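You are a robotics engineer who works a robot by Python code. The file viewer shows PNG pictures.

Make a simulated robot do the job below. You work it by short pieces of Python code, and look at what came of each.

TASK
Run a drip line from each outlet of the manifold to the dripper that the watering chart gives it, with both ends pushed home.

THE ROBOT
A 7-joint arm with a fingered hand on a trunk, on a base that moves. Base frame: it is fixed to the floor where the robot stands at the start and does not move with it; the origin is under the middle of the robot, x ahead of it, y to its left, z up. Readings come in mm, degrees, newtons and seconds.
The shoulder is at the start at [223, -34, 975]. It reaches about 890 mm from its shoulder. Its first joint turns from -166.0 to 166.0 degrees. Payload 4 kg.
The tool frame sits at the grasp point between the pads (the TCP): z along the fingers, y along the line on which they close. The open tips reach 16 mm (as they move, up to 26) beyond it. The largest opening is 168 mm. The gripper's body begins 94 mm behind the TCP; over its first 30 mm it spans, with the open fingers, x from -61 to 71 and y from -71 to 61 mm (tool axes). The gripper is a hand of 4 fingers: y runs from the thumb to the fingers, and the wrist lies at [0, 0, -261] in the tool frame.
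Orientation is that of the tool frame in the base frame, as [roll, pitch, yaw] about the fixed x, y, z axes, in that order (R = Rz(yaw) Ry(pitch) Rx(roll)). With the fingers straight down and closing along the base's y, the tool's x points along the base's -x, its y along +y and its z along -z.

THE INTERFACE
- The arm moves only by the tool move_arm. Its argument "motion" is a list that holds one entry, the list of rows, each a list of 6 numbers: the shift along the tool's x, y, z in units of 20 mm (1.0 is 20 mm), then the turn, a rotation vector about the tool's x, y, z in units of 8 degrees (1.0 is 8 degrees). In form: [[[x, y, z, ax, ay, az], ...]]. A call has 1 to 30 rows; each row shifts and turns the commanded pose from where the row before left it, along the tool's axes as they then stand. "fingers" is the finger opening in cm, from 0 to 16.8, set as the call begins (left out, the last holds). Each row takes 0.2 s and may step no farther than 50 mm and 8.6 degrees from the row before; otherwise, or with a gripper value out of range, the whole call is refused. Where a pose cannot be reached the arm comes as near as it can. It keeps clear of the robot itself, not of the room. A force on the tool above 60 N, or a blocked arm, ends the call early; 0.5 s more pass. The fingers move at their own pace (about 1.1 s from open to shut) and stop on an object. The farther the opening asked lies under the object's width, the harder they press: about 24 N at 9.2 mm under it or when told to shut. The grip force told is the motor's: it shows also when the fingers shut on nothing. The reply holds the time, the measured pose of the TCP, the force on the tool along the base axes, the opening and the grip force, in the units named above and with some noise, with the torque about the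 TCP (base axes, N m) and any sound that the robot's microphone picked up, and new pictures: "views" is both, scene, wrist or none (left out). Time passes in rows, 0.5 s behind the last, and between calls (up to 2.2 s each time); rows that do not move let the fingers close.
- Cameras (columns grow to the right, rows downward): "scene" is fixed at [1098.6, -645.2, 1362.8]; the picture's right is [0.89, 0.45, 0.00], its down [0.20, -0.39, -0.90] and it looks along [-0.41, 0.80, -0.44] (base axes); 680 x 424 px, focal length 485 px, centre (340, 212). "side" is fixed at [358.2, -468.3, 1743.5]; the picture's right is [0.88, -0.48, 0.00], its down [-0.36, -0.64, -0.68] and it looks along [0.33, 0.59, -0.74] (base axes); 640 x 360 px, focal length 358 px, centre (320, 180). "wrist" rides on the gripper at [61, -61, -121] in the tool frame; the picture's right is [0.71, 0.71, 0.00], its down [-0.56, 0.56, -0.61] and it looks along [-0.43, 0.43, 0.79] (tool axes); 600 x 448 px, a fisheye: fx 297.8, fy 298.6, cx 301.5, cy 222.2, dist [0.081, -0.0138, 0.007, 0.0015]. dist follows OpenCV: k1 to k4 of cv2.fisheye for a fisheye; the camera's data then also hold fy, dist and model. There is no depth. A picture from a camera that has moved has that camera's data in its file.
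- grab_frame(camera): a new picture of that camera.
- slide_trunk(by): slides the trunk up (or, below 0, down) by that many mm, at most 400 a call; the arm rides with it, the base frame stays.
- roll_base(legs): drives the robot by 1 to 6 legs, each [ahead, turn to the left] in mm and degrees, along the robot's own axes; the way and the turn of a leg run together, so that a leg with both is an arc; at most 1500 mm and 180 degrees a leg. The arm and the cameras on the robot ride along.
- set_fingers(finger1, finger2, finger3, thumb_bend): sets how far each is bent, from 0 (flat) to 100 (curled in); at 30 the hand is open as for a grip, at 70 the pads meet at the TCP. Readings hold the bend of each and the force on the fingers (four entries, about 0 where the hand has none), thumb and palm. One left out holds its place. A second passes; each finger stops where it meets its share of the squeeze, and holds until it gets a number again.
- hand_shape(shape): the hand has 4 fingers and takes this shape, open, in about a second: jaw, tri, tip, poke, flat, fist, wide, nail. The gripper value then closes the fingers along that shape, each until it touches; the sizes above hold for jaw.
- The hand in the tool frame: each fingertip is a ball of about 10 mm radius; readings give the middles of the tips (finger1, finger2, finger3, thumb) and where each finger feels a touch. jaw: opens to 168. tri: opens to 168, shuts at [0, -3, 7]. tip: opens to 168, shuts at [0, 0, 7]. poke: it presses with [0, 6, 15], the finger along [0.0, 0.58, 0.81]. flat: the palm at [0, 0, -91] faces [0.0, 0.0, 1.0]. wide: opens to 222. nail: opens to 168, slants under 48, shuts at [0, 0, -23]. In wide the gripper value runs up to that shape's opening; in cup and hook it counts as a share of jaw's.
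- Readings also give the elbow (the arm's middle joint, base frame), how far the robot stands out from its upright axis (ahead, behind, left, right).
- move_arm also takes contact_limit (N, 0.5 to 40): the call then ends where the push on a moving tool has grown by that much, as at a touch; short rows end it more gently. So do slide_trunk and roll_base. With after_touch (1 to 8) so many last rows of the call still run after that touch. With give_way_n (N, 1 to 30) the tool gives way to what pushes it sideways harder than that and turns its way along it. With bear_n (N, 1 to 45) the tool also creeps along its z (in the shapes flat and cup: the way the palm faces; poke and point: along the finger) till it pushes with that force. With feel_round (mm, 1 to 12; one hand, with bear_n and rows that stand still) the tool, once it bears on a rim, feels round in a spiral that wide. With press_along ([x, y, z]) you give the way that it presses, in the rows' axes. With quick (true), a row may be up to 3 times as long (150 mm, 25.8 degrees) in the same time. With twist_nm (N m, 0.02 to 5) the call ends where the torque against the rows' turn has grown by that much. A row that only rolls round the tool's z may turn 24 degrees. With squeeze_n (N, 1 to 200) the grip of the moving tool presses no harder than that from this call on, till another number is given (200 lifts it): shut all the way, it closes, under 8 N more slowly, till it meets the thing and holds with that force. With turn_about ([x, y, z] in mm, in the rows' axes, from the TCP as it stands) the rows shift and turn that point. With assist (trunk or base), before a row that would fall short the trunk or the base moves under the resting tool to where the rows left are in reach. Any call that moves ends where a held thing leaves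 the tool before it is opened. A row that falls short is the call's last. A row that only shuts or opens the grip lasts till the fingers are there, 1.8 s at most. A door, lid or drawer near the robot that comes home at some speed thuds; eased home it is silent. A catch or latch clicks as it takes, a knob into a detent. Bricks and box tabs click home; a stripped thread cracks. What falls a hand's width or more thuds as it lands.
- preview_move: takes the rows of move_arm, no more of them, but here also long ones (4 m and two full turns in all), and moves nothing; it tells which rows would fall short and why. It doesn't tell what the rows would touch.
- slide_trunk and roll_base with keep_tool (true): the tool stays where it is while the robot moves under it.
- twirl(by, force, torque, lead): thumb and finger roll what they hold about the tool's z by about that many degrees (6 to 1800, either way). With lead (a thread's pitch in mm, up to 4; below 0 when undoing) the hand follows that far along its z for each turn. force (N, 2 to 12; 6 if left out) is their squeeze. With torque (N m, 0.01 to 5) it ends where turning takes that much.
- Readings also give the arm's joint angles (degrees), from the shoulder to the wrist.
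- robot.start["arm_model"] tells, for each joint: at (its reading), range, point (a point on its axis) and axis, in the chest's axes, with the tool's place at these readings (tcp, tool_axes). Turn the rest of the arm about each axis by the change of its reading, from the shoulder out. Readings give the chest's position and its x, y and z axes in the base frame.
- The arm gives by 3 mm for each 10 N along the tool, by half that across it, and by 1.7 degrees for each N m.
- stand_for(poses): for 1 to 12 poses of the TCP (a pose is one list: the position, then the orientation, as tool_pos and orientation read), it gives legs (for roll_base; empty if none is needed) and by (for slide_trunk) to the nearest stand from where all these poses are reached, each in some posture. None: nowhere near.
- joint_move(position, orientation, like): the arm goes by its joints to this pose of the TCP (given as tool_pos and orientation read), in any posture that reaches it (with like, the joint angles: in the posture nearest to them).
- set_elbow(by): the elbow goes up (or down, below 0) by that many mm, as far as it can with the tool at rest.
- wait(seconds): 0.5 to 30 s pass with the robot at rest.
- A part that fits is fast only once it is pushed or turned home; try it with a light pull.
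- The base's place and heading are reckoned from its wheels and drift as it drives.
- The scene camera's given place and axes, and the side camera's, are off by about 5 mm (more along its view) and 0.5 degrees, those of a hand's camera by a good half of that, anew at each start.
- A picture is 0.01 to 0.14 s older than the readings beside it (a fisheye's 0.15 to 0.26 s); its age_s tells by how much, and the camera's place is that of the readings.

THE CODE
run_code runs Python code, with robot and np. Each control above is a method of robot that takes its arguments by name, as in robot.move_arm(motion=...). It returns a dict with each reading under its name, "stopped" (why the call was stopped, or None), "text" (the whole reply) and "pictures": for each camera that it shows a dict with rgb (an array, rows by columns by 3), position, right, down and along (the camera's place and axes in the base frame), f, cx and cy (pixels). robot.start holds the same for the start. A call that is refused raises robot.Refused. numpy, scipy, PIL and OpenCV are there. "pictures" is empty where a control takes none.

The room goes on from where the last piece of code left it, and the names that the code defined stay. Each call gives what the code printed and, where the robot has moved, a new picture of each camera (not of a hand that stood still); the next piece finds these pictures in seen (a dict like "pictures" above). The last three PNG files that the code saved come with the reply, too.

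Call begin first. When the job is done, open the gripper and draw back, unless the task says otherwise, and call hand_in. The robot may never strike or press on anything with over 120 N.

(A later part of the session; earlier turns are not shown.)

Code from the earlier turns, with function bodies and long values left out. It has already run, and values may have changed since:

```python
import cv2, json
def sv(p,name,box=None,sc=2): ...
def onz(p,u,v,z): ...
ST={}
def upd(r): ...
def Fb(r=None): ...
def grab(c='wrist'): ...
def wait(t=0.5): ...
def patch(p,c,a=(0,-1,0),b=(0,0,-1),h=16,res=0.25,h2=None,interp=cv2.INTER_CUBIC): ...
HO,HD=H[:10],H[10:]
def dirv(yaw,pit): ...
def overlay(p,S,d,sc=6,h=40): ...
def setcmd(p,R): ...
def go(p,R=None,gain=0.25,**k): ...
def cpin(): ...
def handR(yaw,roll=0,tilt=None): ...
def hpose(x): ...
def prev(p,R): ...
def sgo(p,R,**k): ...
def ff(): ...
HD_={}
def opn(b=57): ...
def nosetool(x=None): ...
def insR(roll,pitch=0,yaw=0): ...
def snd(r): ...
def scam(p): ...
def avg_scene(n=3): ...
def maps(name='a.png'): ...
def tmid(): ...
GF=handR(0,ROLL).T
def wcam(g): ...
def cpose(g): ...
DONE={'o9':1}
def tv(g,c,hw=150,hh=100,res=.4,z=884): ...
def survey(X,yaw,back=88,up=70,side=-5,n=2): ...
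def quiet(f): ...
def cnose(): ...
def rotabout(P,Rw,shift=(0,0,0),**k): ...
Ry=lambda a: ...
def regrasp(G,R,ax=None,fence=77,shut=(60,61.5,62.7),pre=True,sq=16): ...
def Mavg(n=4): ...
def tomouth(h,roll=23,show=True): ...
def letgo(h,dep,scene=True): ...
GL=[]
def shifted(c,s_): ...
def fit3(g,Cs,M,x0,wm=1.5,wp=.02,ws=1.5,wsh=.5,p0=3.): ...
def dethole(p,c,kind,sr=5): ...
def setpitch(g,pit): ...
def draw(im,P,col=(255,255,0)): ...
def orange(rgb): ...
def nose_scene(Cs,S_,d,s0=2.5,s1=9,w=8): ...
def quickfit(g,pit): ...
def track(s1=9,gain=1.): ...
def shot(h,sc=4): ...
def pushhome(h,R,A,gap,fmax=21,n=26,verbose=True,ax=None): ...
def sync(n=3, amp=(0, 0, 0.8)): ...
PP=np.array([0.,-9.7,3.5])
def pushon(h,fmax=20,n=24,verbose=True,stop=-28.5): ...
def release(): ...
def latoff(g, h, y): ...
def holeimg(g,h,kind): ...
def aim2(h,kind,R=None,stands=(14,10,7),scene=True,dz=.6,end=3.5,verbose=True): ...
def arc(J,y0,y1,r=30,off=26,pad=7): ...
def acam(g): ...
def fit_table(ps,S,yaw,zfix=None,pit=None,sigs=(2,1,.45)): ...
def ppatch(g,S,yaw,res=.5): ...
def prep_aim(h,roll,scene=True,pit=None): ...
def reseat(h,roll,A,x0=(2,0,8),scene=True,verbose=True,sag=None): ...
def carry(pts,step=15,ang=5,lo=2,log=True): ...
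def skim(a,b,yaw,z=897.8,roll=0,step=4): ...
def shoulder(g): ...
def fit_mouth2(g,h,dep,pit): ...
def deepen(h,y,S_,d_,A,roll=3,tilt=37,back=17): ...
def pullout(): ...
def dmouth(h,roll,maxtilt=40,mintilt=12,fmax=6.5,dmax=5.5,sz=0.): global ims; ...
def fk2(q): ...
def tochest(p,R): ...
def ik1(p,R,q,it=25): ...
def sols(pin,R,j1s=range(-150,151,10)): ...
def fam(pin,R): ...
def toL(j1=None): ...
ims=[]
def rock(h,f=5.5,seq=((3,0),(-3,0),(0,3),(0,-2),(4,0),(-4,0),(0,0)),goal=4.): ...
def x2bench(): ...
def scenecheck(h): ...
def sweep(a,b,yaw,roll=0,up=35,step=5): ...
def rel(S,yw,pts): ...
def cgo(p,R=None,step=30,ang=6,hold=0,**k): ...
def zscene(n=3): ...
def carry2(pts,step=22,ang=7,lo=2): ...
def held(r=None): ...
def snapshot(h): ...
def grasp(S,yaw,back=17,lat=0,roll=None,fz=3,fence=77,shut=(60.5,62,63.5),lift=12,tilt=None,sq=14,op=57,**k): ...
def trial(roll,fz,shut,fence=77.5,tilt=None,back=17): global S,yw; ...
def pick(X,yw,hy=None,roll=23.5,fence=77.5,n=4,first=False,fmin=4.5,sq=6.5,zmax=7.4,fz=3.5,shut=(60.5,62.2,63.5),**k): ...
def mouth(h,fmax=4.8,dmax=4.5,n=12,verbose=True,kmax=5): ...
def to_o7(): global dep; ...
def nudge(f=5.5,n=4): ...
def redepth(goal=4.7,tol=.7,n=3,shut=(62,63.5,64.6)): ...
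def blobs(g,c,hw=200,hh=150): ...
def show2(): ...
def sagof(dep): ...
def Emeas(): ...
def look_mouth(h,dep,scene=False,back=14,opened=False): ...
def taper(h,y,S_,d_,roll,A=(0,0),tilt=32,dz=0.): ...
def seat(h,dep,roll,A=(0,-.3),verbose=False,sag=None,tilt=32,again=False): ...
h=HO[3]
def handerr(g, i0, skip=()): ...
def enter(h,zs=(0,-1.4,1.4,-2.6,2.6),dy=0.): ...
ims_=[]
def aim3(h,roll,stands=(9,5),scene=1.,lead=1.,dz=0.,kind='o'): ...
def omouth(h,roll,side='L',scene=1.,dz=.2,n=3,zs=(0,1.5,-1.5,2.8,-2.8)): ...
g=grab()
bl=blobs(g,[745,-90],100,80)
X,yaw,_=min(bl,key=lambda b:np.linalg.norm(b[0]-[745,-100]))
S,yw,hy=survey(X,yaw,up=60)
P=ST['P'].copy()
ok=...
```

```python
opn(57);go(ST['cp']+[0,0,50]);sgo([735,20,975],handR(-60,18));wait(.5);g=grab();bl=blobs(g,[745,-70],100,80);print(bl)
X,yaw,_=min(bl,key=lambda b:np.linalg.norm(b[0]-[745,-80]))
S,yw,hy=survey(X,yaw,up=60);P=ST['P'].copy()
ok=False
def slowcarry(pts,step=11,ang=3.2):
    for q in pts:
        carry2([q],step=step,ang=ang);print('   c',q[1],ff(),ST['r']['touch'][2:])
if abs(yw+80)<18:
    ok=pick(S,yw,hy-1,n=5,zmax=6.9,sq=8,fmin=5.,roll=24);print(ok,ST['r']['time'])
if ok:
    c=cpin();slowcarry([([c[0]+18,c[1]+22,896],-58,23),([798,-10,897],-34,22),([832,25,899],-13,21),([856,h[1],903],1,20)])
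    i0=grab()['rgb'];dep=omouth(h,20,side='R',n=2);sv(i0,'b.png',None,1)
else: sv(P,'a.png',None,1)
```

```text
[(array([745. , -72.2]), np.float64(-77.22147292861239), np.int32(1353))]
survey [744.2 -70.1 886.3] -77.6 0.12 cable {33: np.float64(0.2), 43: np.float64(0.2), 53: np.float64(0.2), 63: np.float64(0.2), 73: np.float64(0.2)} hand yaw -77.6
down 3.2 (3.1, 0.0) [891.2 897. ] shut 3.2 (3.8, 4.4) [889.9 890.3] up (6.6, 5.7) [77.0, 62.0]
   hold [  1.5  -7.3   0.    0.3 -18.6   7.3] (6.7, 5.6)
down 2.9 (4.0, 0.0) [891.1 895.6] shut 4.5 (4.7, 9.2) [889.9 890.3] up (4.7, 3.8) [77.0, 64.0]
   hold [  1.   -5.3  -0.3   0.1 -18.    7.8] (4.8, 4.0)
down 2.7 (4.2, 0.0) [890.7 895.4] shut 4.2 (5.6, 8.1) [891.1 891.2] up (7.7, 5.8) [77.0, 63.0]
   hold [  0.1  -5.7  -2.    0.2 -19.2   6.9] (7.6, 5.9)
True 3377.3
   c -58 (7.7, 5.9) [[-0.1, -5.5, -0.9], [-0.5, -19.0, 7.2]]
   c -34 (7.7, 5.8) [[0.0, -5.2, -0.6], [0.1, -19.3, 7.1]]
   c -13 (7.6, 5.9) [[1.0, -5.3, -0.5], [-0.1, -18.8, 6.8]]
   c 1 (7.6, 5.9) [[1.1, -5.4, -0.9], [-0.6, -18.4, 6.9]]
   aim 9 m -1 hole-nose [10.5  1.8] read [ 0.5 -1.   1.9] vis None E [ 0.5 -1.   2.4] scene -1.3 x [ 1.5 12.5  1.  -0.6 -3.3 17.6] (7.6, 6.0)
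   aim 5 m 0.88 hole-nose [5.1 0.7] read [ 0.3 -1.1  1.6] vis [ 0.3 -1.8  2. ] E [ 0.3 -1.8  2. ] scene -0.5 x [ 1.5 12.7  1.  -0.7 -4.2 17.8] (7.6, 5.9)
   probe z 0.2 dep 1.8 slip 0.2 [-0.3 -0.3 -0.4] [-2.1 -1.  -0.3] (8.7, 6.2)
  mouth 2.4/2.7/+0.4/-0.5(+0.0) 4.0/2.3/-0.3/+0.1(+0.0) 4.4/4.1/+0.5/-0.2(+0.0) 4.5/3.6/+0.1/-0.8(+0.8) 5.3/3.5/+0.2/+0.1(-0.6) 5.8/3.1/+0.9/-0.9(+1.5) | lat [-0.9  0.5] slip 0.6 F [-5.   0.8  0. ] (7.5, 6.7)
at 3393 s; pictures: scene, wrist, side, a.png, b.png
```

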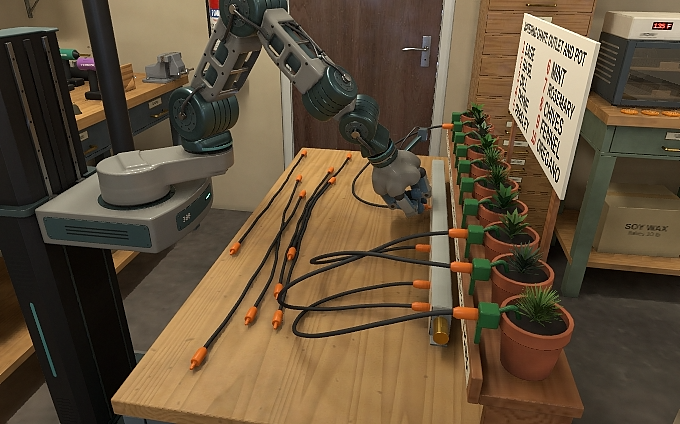

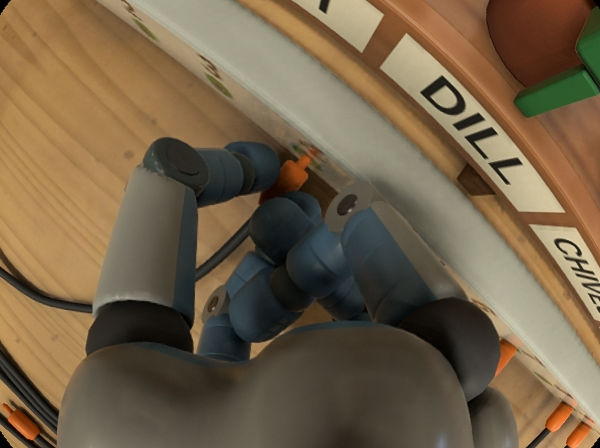

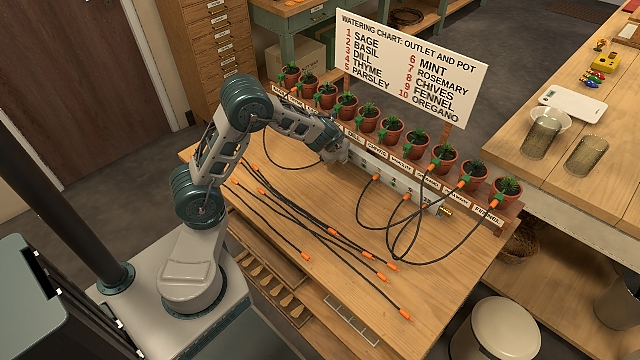

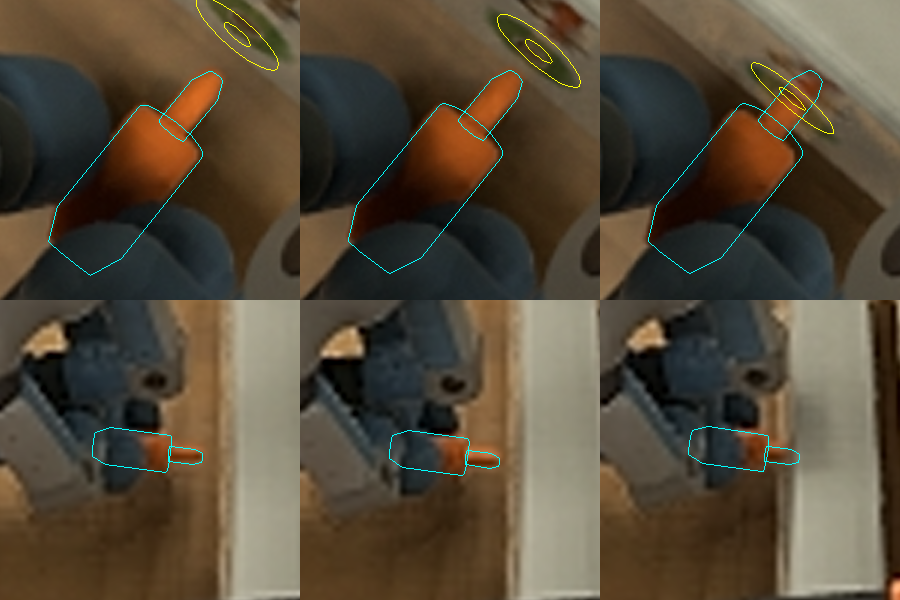

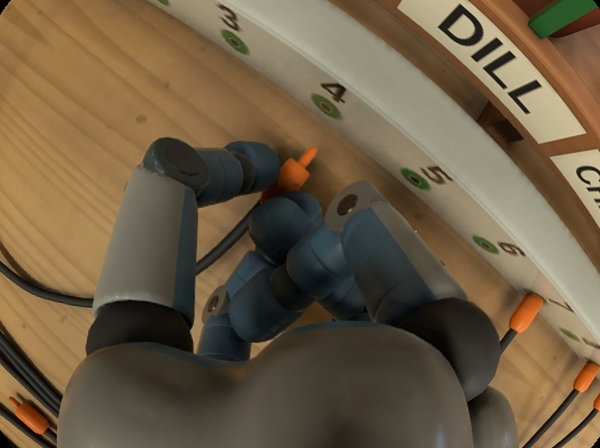

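```python
L=seat(h,dep-.5,16,verbose=True,sag=.5);show2()
```

```text
in mouth [ 5.4 -1.3  4.  -2.6  0. ] E [-0.7  0.8 -0. ]
  gripped dz 0.0 [-4.5  0.5  0.6] (11.9, 9.2) [  3.9  -4.9   2.1   2.6 -12.9   8.9]
  level -0.4 [-7.2  1.   0.6] (12.6, 9.8) [[3.9, -5.1, 1.6], [2.8, -13.6, 8.8]]
   [-39.7   0.5   0.6] F [-11.2   1.2   0.6] (14.3, 11.0) [ 3.3 -9.1  5.8] []
   [-38.6   1.4   1.5] F [-14.    1.7   1.4] (15.1, 11.1) [ 4.2 -8.1  3.9] []
   [-35.5   2.    2.4] F [-15.3   2.8   4.3] (12.2, 9.1) [ 2.6 -7.5  2.3] []
   [-31.3   2.8   4.4] F [-10.2   6.2   5. ] (3.3, 9.8) [ 0.4 -6.5  2.4] []
   [-26.6   4.    5.5] F [-6.2  5.4  4.1] (6.6, 7.6) [-1.  -4.6 -0.4] []
  travel guard
  end: at [-33.    2.5   3.5] F [-11.4   4.    3.7] steps 5 from -39.7 touch [[-2.4, -0.7, -8.2], [0.4, -8.6, 7.4]] (6.6, 7.6)
at 3411 s; pictures: scene, wrist, side, a.png
```

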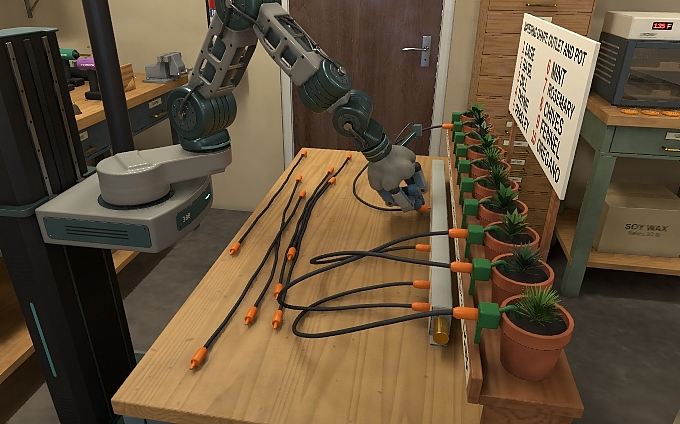

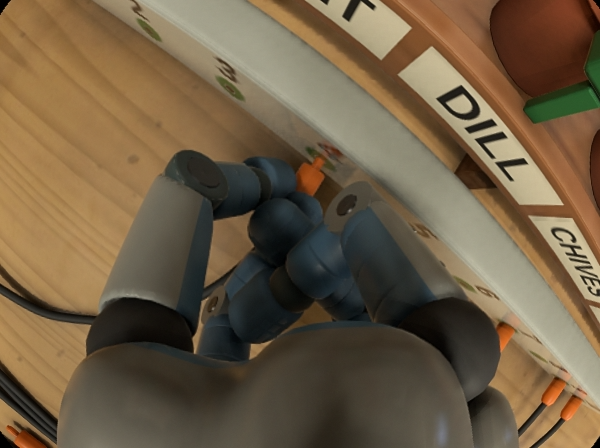

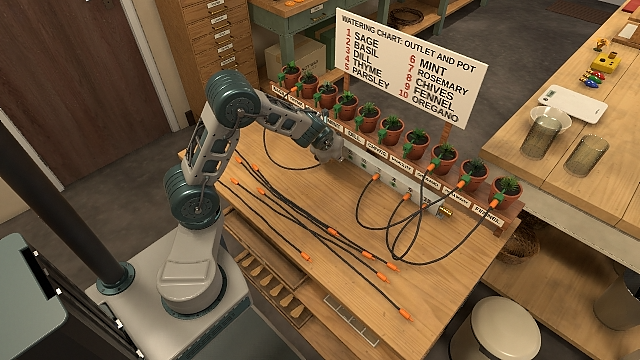

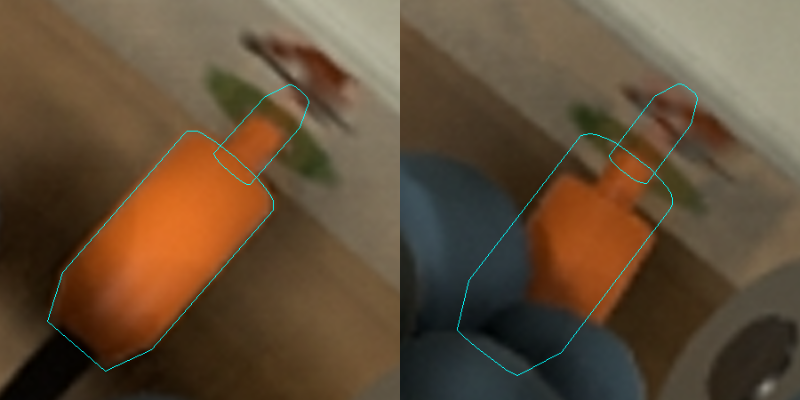

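```python
def Emeas(h=None):
    Es=[]
    for s_ in (.5,-.5):
        cgo(ST['cp']+[0,0,s_],hold=1);Es.append(ST['p']-ST['cp'])
    g=grab();Es.append(cpose(g)[0]-ST['cp']);E=np.mean(Es,0)+[0,0,.3]
    if h is not None and h[2]<950:
        i0=int(np.argmin(np.abs(np.array(HO)[:,1]-h[1])));t,ob=handerr(g,i0,skip=(i0,))
        if t is not None and ob[-1]<1: print('  E read',E,'vis',g['tp']+t-ST['cp']);E=.4*E+.6*(g['tp']+t-ST['cp'])
    ST['E']=E;return g
def look_mouth(h,dep,scene=False,back=14,opened=False):
    if not opened:
        F=Fb();cgo(ST['cp']+[min(0,F[0]*.25),0,0],hold=1);opn(57);cgo(ST['cp']+ST['cR']@[0,2,0]);r=cgo(ST['cp']+[-back,0,0]+ST['cR']@[0,1,-4],step=5)
        if r['stopped']: setcmd(ST['p']-ST['E'],ST['R'])
    g=Emeas(h);y,S_,d_,ims=fit_mouth2(g,h,max(dep,1),sagof(dep));y,S_,d_,ims=fit_mouth2(g,h,y[0],sagof((y[0]+dep)/2))
    print('  in mouth',y,'E',ST['E']);ST['ims']=ST.get('ims',[])[-2:]+ims[:1];ST['gm']=g;return y,S_,d_
def taper(h,y,S_,d_,roll,A=(0,0),tilt=32,dz=-1.):
    R=handR(y[1]*.5,roll,tilt+max(y[2],0)*.4);E=ST['E'];A=np.r_[0,A];dy=0
    for k in range(4):
        G=S_-32*d_+A-E+[0,dy,dz]
        upd(robot.set_fingers(finger3=77.5,thumb_bend=57))
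        cgo(G-1.5*d_-R@(PP+[0,-3.5,0]),R,step=5,ang=4,squeeze_n=18);cgo(G-R@PP,R,step=3,hold=1)
        for b in (63,65.5,67,68): upd(robot.set_fingers(thumb_bend=b))
        M=Mavg(2)
        if M is None or min(ff())<2: print('  loose',Fb(),ff(),ST['r']['touch'][2:]);cgo(ST['cp']+1.5*d_+[0,np.clip(Fb()[1],-1.2,1.2),0],hold=2);M=Mavg(2)
        tz=None if M is None else (GF.T@M[3:])[2];print('  gripped dz',round(dz,1),Fb(),ff(),M,'tz',tz)
        if M is None: dz-=1.5;dy+=1 if ff()[1]>ff()[0] else -1
        elif tz<1.3: dz-=min((3.2-tz)*.8,3.5)
        elif tz>5.7: dz+=min((tz-3.2)*.8,3.5)
        else: break
        F=Fb();cgo(ST['cp']+[min(0,F[0]*.3),0,0]);opn(57)
    else: return False
    M=(M[:3]+M[3:])/2;up=np.clip((GF.T@M)[2]-(GF.T@PP)[2],1.5,6);off=ST['cR']@GF[:,2]*up*.8
    L=np.linalg.norm(S_-32*d_-h);T=h+[-L+1,dy,0]+A-E-off*[0,1,1];T[2]=min(T[2],G[2]+38*np.sin(np.radians(max(y[2],0)))+.5)
    R2=handR(0,roll,tilt);cgo(T-R2@PP,R2,step=2.5,ang=2,hold=2);print('  level',round(up,1),Fb(),ff(),ST['r']['touch'][2:])
    return min(ff())>1.5
def pushon(h,fmax=20,n=24,verbose=True,stop=-27.8):
    c=ST['cp'].copy();c0=c.copy();wig=[(0,-1),(1,0),(0,.7),(-1,0)];log=[]
    for i in range(n):
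        F=Fb();c[0]+=np.clip((fmax+F[0])*.33,-1,2.2);w=np.array(wig[i%4])*1.1*(F[0]<-8)
        if len(log)>=2: c[1:]=np.clip(c[1:]+np.clip(np.mean([l[1:3] for l in log[-2:]],0)*.12,-.3,.3),c0[1:]-1.5,c0[1:]+[1.2,.5])
        r=cgo(c+np.r_[0,w],hold=2);F=Fb();P=ST['p']+ST['R']@PP-h;log.append(np.r_[F,P])
        if verbose: print('  ',P,'F',F,ff(),tmid(),snd(r))
        if min(ff())<1.5 or r['stopped']: print('  lost the plug');break
        if F[2]>3.5: print('  riding up');break
        if P[0]>stop: print('  travel guard');break
        L=np.array(log)
        if len(L)>=7 and L[-6:,0].max()<-fmax+2.8: break
    L=np.array(log);ST['L']=L;print('  end: at',L[-4:,3:6].mean(0),'F',L[-4:,:3].mean(0),'steps',len(L),'from',L[0,3].round(1),'touch',ST['r']['touch'][2:],ff());return L
L=seat(h,5.5,16,verbose=True,again=True);show2()
```

```text
E read [-0.5 -0.3  2.4] vis [ 0.  -0.5  2.5]
  in mouth [ 4.8 -0.2  4.3  0.2  0.9] E [-0.2 -0.4  2.5]
  loose [ 0.4  0.4 -0.1] (0.6, 2.3) [[5.7, -5.4, -4.0], [6.1, -13.4, 5.1]]
  gripped dz -1.0 [-1.3  0.5 -0.1] (2.0, 2.5) [  4.5  -5.8  -7.4   5.5 -15.4   1.8] tz 7.090710047078683
  gripped dz 2.1 [-3.3 -0.2 -0.1] (15.3, 12.1) [  4.9  -5.1   5.    4.  -13.1   7.2] tz 1.2597462902280667
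  loose [-0.7  1.6  0.3] (1.6, 4.9) [[2.8, -2.7, -8.6], [6.2, -12.0, 5.1]]
  gripped dz 0.6 [-3.1  1.  -0.3] (2.0, 3.7) [  3.9  -3.8  -5.    5.9 -12.4   5.3] tz 3.3354981977492613
  level 4.3 [-3.3  1.3  0.2] (3.7, 6.1) [[6.4, -3.7, -3.2], [5.4, -11.8, 3.5]]
   [-38.8  -1.2  -6.1] F [-6.2  0.7 -0.1] (5.2, 6.8) [ 5.9 -8.   0.4] []
   [-37.8   1.3  -5.4] F [-10.8   0.8   0.4] (4.9, 8.0) [ 5.4 -8.   1.6] []
   [-36.1   0.4  -4.5] F [-10.9   0.   -0.3] (9.4, 8.8) [ 5.8 -8.9  0.1] []
   [-34.4   0.2  -6.8] F [-14.2   0.8  -0.3] (9.7, 9.6) [ 5.2 -8.7  0.1] []
   [-31.3   0.8  -5.9] F [-11.9   0.8   0.4] (9.3, 8.7) [ 6.3 -8.9  0.3] []
   [-31.4   2.6  -5.5] F [-15.5  -0.2   1. ] (10.0, 9.7) [ 5.5 -8.9  1.4] []
   [-31.2   2.6  -5.4] F [-17.3   1.4   0.1] (11.9, 12.3) [ 5.7 -8.8  0.6] []
   [-28.8   0.1  -6.7] F [-17.6   1.8  -0.1] (9.2, 12.7) [  4.7 -10.6  -1.1] []
   [-28.8   0.5  -6.7] F [-18.8   0.2   0.8] (11.9, 12.9) [ 5.5 -9.9 -0.3] []
   [-27.8   2.   -5. ] F [-19.6  -0.4  -0.1] (12.4, 13.5) [  5.2 -10.2   0. ] []
  travel guard
  end: at [-29.2   1.3  -6. ] F [-18.3   0.8   0.2] steps 10 from -38.8 touch [[5.1, -5.8, -2.7], [5.4, -14.7, 2.8]] (12.4, 13.5)
at 3458 s; pictures: scene, wrist, side, a.png
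```

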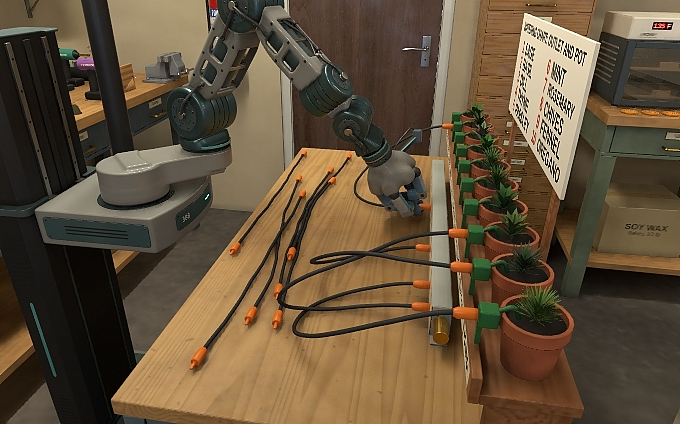

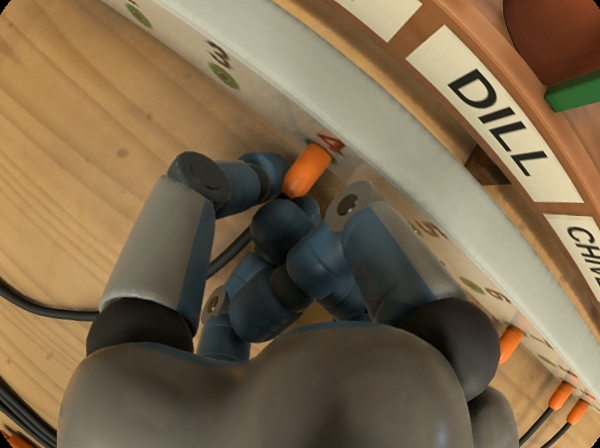

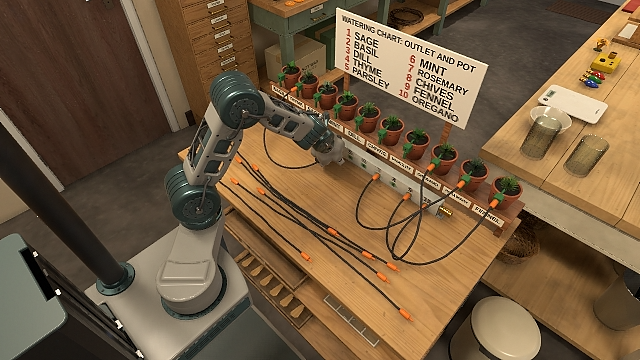

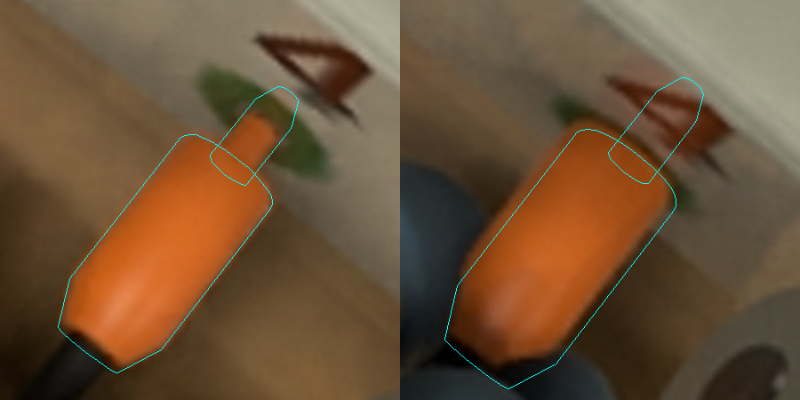

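```python
DONE['o4']=1
release(); go(ST['cp']+[-10,0,60]); sgo([800,20,1080],handR(0,15)); sgo([760,380,1110],handR(20,20)); Cs,Ss=maps('a.png'); print(ST['r']['joint angles'])
c=scam(avg_scene(3));sv(np.hstack([overlay(c,HO[i],dirv(0,0),8,20) for i in (3,6,8)]),'b.png',None,1)
```

```text
[-63.2, 44.0, 8.7, 93.4, -24.3, 44.1, 118.0]
at 3468 s; pictures: scene, wrist, side, a.png, b.png
```

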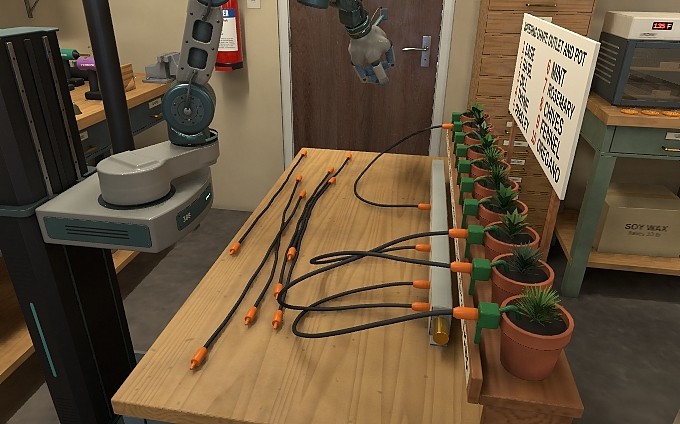

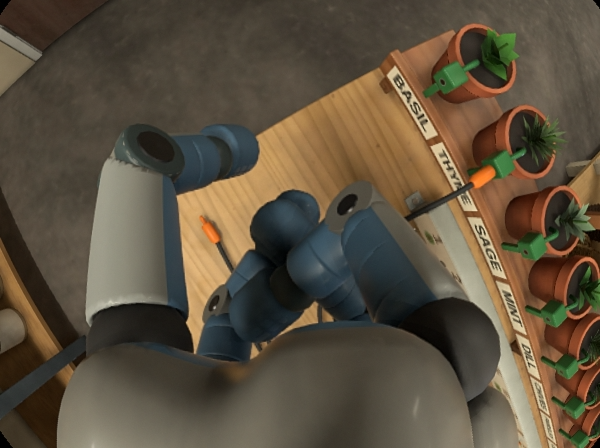

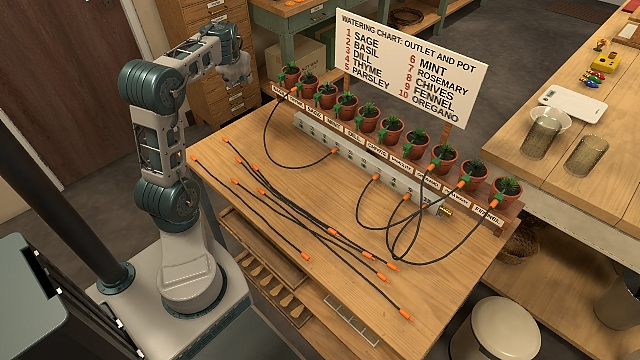

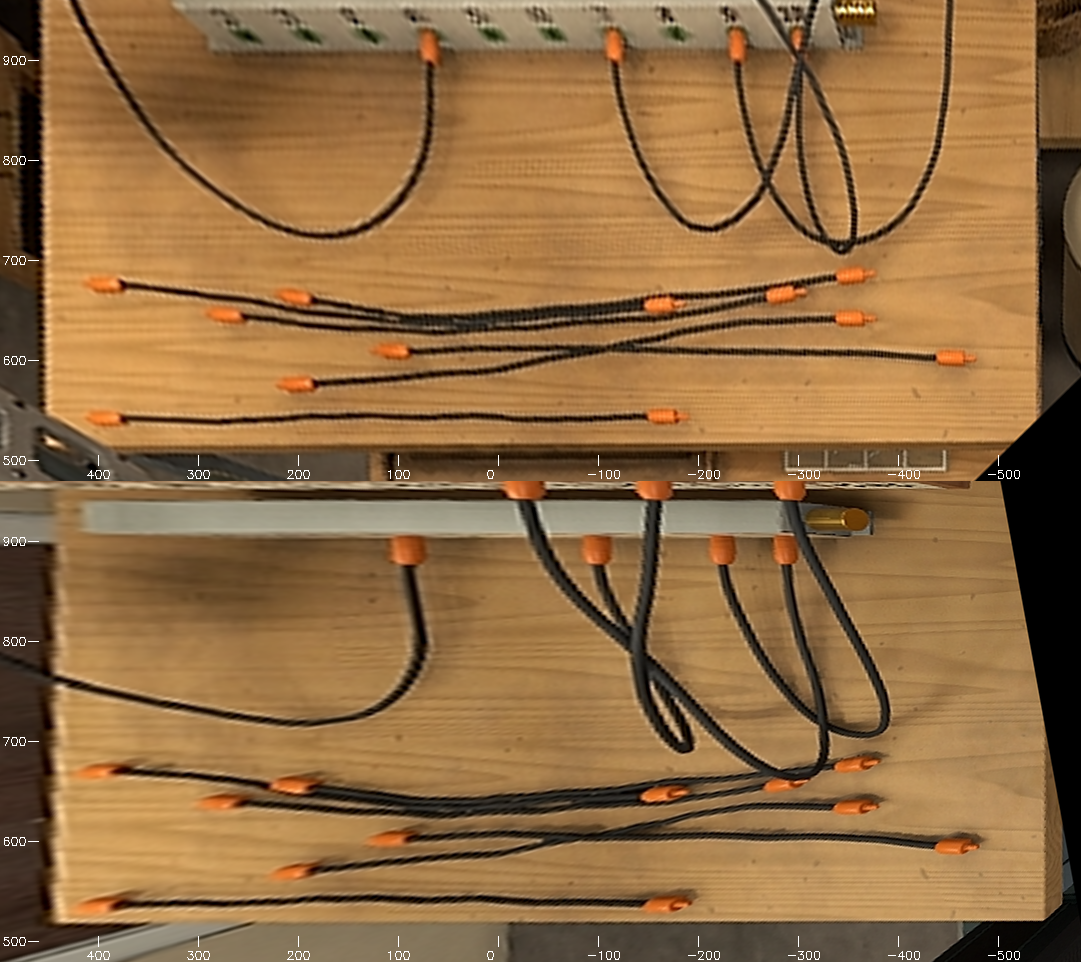

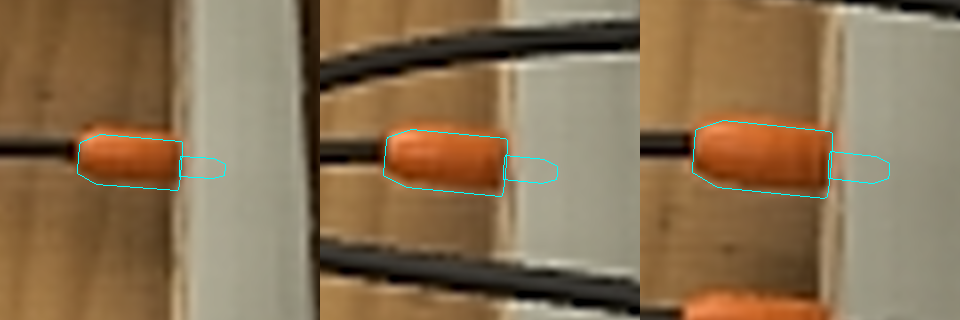

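```python
sgo([660,300,1100],handR(30,15));sgo([600,160,1000],handR(40,15));wait(.5);g=grab();print(blobs(g,[640,230],150,90))
sv(tv(g,[660,220],150,100,.35),'a.png',None,1)
```

```text
[(array([659.7, 207.5]), np.float64(80.63814304665976), np.int32(1402)), (array([641.9, 277.7]), np.float64(84.78154700025208), np.int32(1398))]
at 3473 s; pictures: scene, wrist, side, a.png
```

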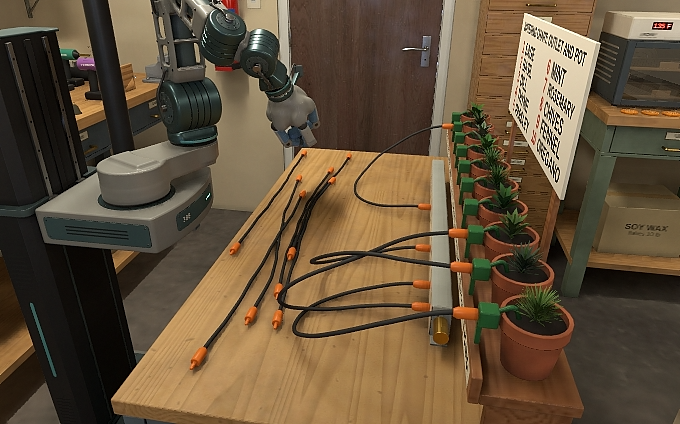

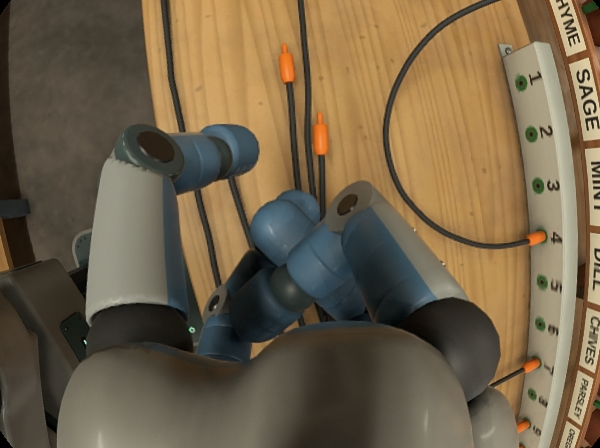

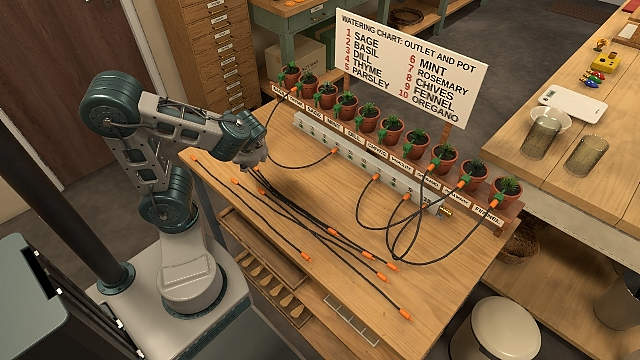

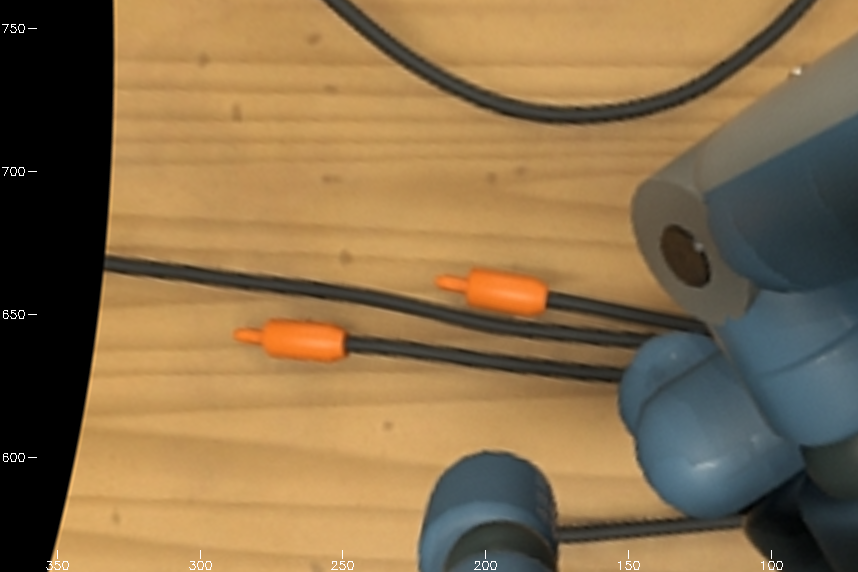

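```python
sweep([671,236],[[656,224],[648,200],[646,183],[663,181]],35)
sgo([640,130,975],handR(60,18));wait(.5);g=grab();bl=blobs(g,[660,220],120,90);print(bl)
sv(tv(g,[670,220],130,90,.35),'a.png',None,1)
```

```text
thumb z 891.8 892.0
[(array([669.2, 173.3]), np.float64(78.17771488890192), np.int32(1391)), (array([641.9, 280.3]), np.float64(83.49165160089453), np.int32(1334)), (array([604.2, 120.7]), np.float64(87.84215723455273), np.int32(631)), (array([572.4, 209.5]), np.float64(95.33871606253442), np.int32(904))]
at 3488 s; pictures: scene, wrist, side, a.png
```

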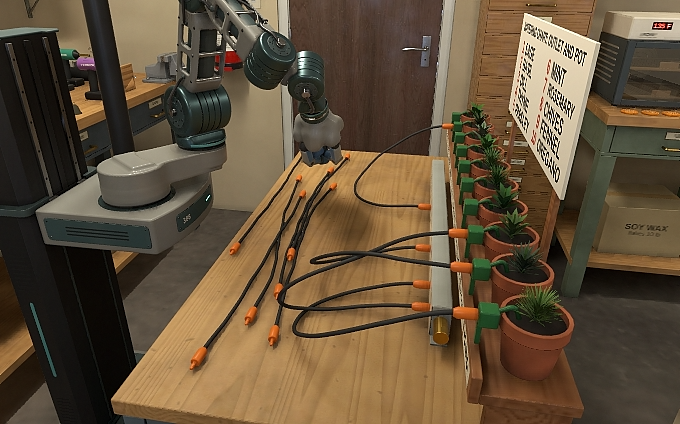

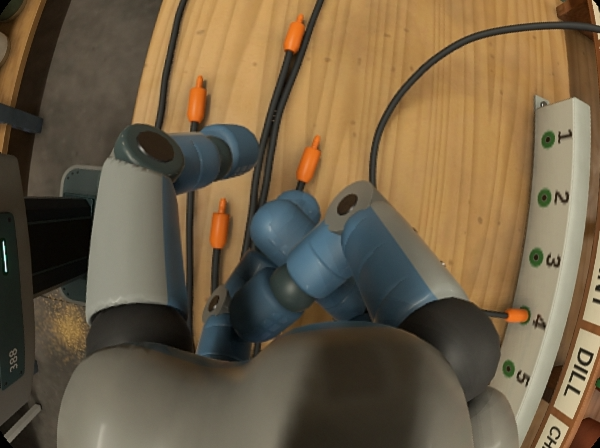

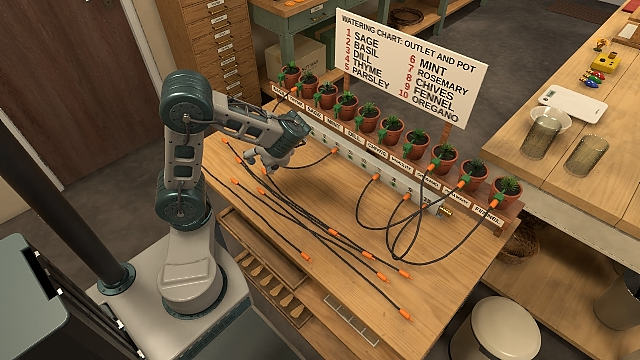

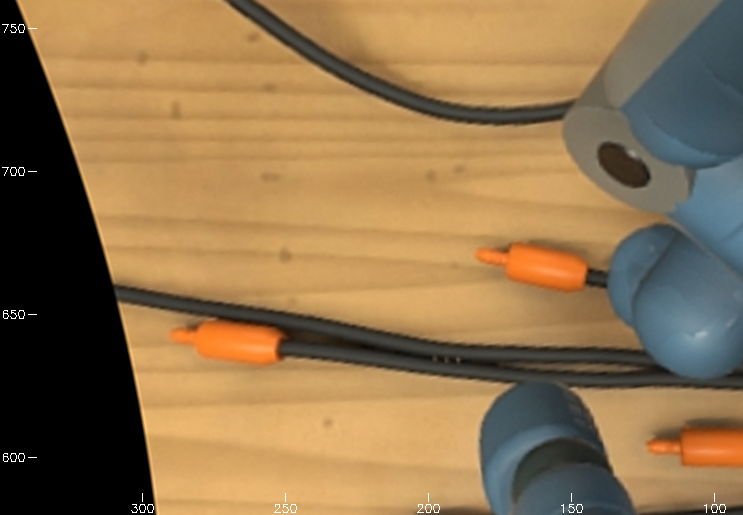

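```python
h=HO[1]
S,yw,hy=survey([669,173],78,up=70);P=ST['P'].copy()
ok=pick(S,yw,hy-1,op=58.5,lat=-3,n=3,sq=8,fmin=4.2,zmax=7.9,roll=24);print(ok,ST['r']['time'])
if ok:
    c=cpin();slowcarry([([c[0]+4,c[1]+4,918],72,23),([730,160,922],42,22),([800,166,916],15,20),([856,h[1],904],0,18)],step=14,ang=4)
    dep=omouth(h,18,side='L',n=3)
else: sv(P,'a.png',None,1)
```

```text
survey [668.6 170.7 886.3] 78.3 0.2 cable {33: np.float64(0.2), 43: np.float64(0.2), 53: np.float64(0.2), 63: np.float64(0.2), 73: np.float64(0.0)} hand yaw 78.3
down 2.5 (3.2, 0.0) [890.8 893.9] shut 4.2 (5.1, 8.6) [892.4 890.8] up (6.4, 5.7) [77.0, 63.0]
   hold [  1.1  -6.1   2.   -0.2 -19.2   8.1] (6.4, 5.6)
down 2.7 (3.3, 0.0) [889.5 893.9] shut 5.8 (2.2, 8.3) [891.3 891.1] up (3.4, 2.8) [77.0, 64.0]
   hold [  1.7  -5.3   1.1   0.1 -18.1   9.1] (3.4, 2.9)
down 3.1 (3.4, 0.0) [890.7 894.3] shut 2.8 (5.7, 7.3) [891.1 891. ] up (5.9, 5.1) [77.0, 63.0]
   hold [  0.5  -7.   -0.1   0.  -18.7   6.9] (5.8, 5.0)
True 3536.5
   c 72 (6.0, 5.1) [[0.7, -7.3, -1.2], [0.3, -19.6, 6.9]]
   c 42 (6.3, 5.0) [[-0.3, -7.2, 0.3], [0.9, -18.7, 6.7]]
   c 15 (5.9, 5.1) [[-0.3, -7.4, -0.1], [-0.2, -18.9, 6.8]]
   c 0 (5.9, 5.1) [[-0.1, -6.6, 0.1], [0.3, -18.5, 6.7]]
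   aim 9 m 0.93 hole-nose [ 9.4 -0.3] read [-0.2  0.5 -0.1] vis None E [-0.2  0.4  0.4] scene -1.7 x [ 1.9 12.8  0.9  1.1 -4.4 18. ] (5.9, 5.1)
   aim 5 m 0.89 hole-nose [ 5.3 -0. ] read [-0.4  0.8 -0.4] vis [-0.8  0.1  0.7] E [-0.7  0.3  0.5] scene 0.2 x [ 1.9 12.9  0.9  1.2 -4.  18.4] (5.8, 5.0)
   probe z 0.2 dep 1.7 slip 0.3 [-0.8 -0.1 -0.1] [-2.1 -0.1  0.2] (6.2, 5.0)
  mouth 2.1/3.0/+0.4/+0.0(+0.0) 2.3/3.9/+0.4/-0.7(+0.8) 3.6/3.8/+0.2/+0.2(-0.6) 4.8/2.8/+0.4/+0.0(+1.5) 4.9/2.7/+1.1/-0.2(+0.0) 5.9/4.2/+0.4/+0.0(+0.0) | lat [0.3 0.2] slip 0.6 F [-4.2  0.4  0. ] (5.9, 5.6)
at 3552 s; pictures: scene, wrist, side, a.png
```

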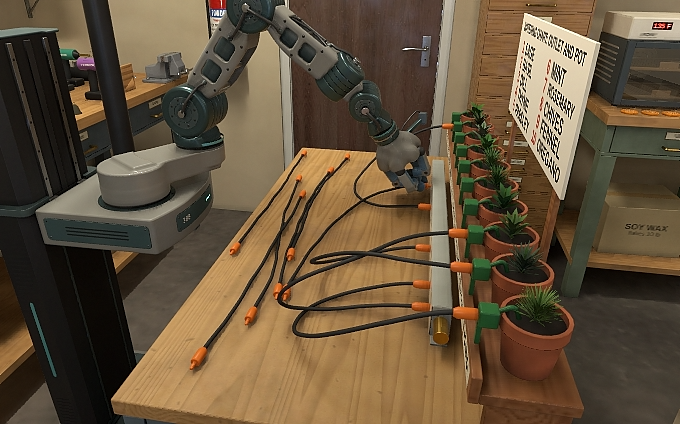

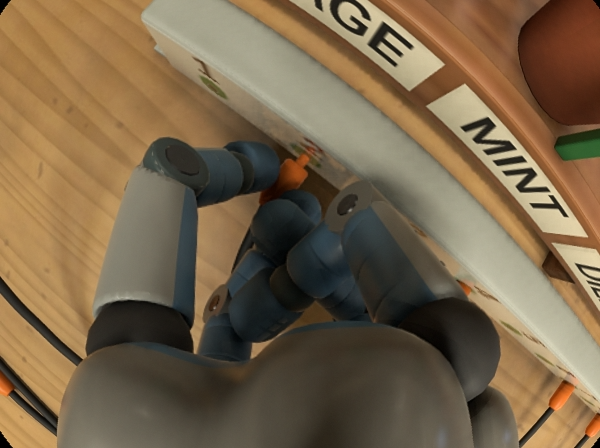

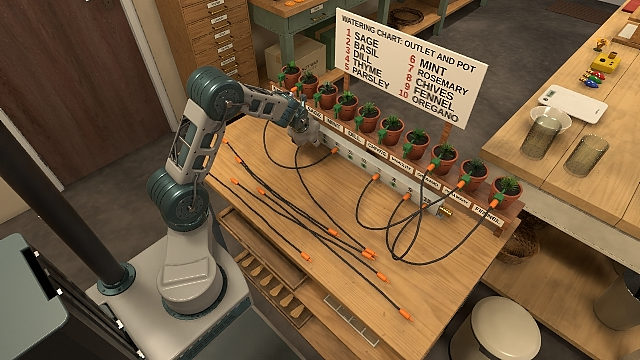

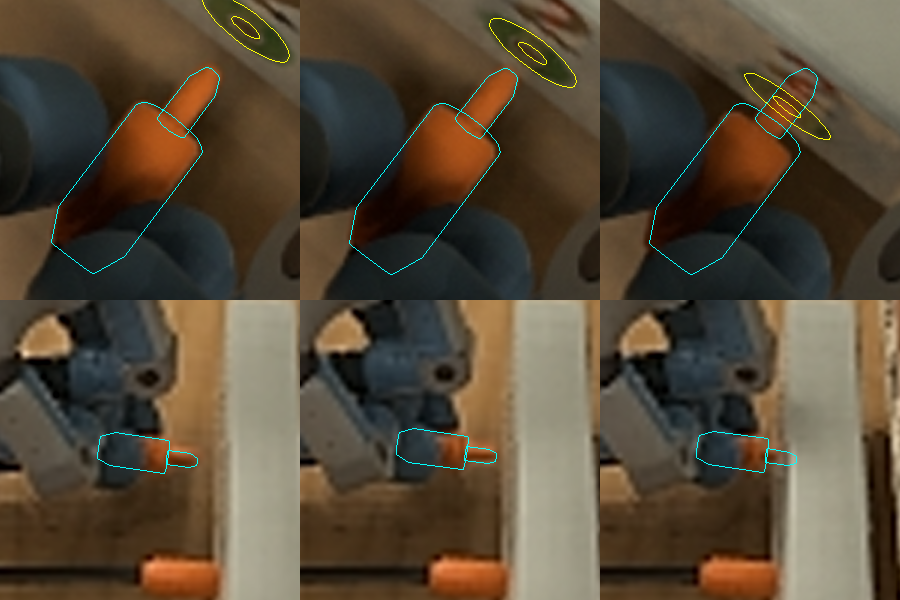

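```python
y,S_,d_=look_mouth(h,dep,back=9);ok=deepen(h,y,S_,d_,(0,0));M=Mavg(2);print(ok,ff(),Fb(),M)
hd=HD[0];print(prev(hd+[-20,0,0],handR(0,5,32)))
if M is not None and 3.3<M[5]<5.7 and min(ff())>8:
    pullout()
    carry2([([858,175,950],10,4,35),([850,195,1040],20,5,33),([850,260,1062],25,5,32),([855,370,1062],20,5,32),([872,392,1045],8,5,32),([890,hd[1],1019],0,5,32)],step=20,ang=5)
    print(ff(),tmid(),Fb());h=hd
    dep=dmouth(h,5,dmax=7);print(dep)
    sv(np.hstack(ims),'a.png',None,1)
```

```text
E read [-0.   1.1  0.8] vis [0.1 0.4 1.3]
  in mouth [ 5.7  2.2  3.3 -1.1 -0.1] E [0.1 0.7 1.1]
   touch [ -0.8  -6.8  -5.7   2.1 -20.1   3.9] (7.6, 9.2) [-0.9  2.1 -0. ]
True (7.6, 9.3) [-1.4  1.7 -0.1] [ -1.1  -6.8  -5.8   1.8 -20.2   4.2]
every row is in reach
at 3570 s; pictures: scene, wrist, side
```

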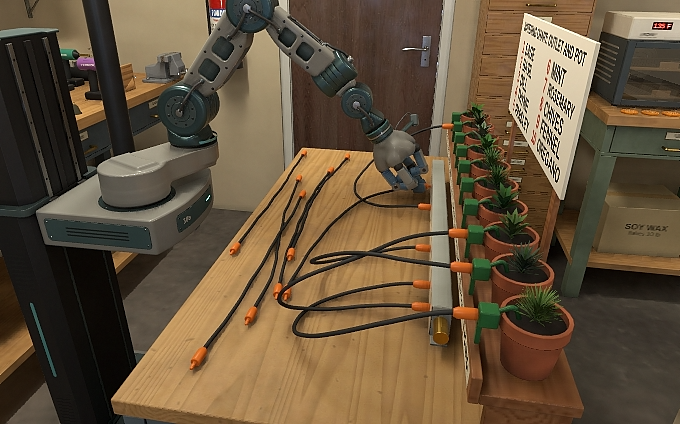

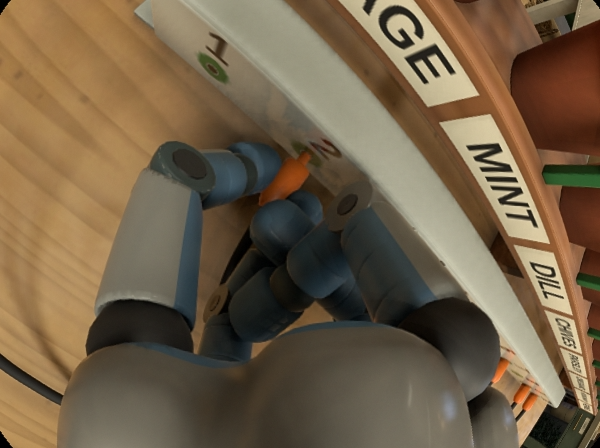

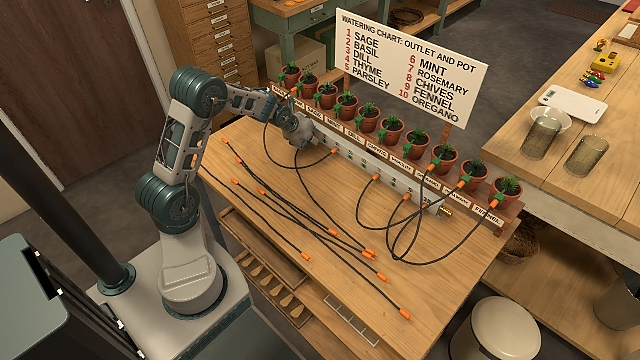

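```python
def deepen(h,y,S_,d_,A,roll=3,tilt=37,back=15):
    G=S_-back*d_+np.r_[0,A]
    quiet(lambda:regrasp(G,handR(y[1],roll,tilt),ax=np.array([.5,-13,1.8]),fence=77.5,shut=(60,62,63.5,64.6),pre=False,sq=14));wait(1.5)
    return redepth(goal=4.6,tol=.9)
opn(60);cgo(ST['cp']+ST['cR']@[0,1.,0]);cgo(ST['cp']+[2.5,1,0]+ST['cR']@[0,-1.,0],hold=1)
for b in (62,63.5,64.6): upd(robot.set_fingers(thumb_bend=b))
wait(1);ok=redepth(goal=4.6,tol=.9);M=Mavg(2);print(ok,ff(),Fb(),M)
if M is not None and 3.3<M[5]<5.7 and min(ff())>8:
    pullout()
    carry2([([858,175,950],10,4,35),([850,195,1040],20,5,33),([850,260,1062],25,5,32),([855,370,1062],20,5,32),([872,392,1045],8,5,32),([890,hd[1],1019],0,5,32)],step=20,ang=5)
    print(ff(),tmid(),Fb());h=hd
    dep=dmouth(h,5,dmax=7);print(dep)
    sv(np.hstack(ims),'a.png',None,1)
```

```text
touch [  0.   -6.8  -5.    2.1 -18.9   3.7] (8.4, 9.8) [-1.5  2.   0.1]
   nudged [-4.5  1.8 -0.4]
   touch [ -1.1  -6.9  -5.9   2.3 -19.3   4.1] (10.3, 11.4) [0.5 2.6 0. ]
True (10.2, 11.4) [0.9 2.6 0.1] [ -0.9  -6.9  -5.8   1.9 -18.6   4.7]
  out [ 2.  11.3  6.2 -2.6 -2.  12.9] (12.1, 11.3)
(12.0, 11.0) [  1.9 -11.9   0. ] [-0.5 -0.4  0.1]
  x [ 1.6 11.1  5.5 -2.4  5.8 13.4] tilt 23.7 every row is in reach
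  tip [-10.6   0.4  -0.8] [ 0.2 -0.4] pit 5.3 hole 0.24 [-0.8 -1.8] (12.1, 10.9) [  1.2 -11.9  -0.9]
  tip [-6.   0.4  2. ] [1.5 4.9] pit 10.8 hole -1 [-0.8 -2.1] (12.1, 11.1) [  1.6 -11.9  -0.3]
  tip [-2.1 -0.4 -0.7] [0.6 0.5] pit 6.3 hole -1 [-0.7 -2.2] (11.9, 11.1) [  2.1 -12.   -0.2]
  mouth 1.6/0.6/+0.7/-0.2(+0.0) 3.0/0.3/+0.5/+0.0(+0.0) 3.9/1.3/+0.7/-0.6(+0.0) 4.4/2.5/+0.0/-0.7(+0.0) 5.1/2.6/-0.1/-1.1(+0.0) 5.9/2.9/+0.5/-1.0(+0.0) 6.7/3.2/+0.4/-1.0(+0.0) 7.5/3.4/+0.7/-1.2(+0.8) | lat [0.4 0.3] slip 0.4 F [-2.7  1.5 -1.3] (11.7, 12.0)
7.516505949461904
at 3616 s; pictures: scene, wrist, side, a.png
```

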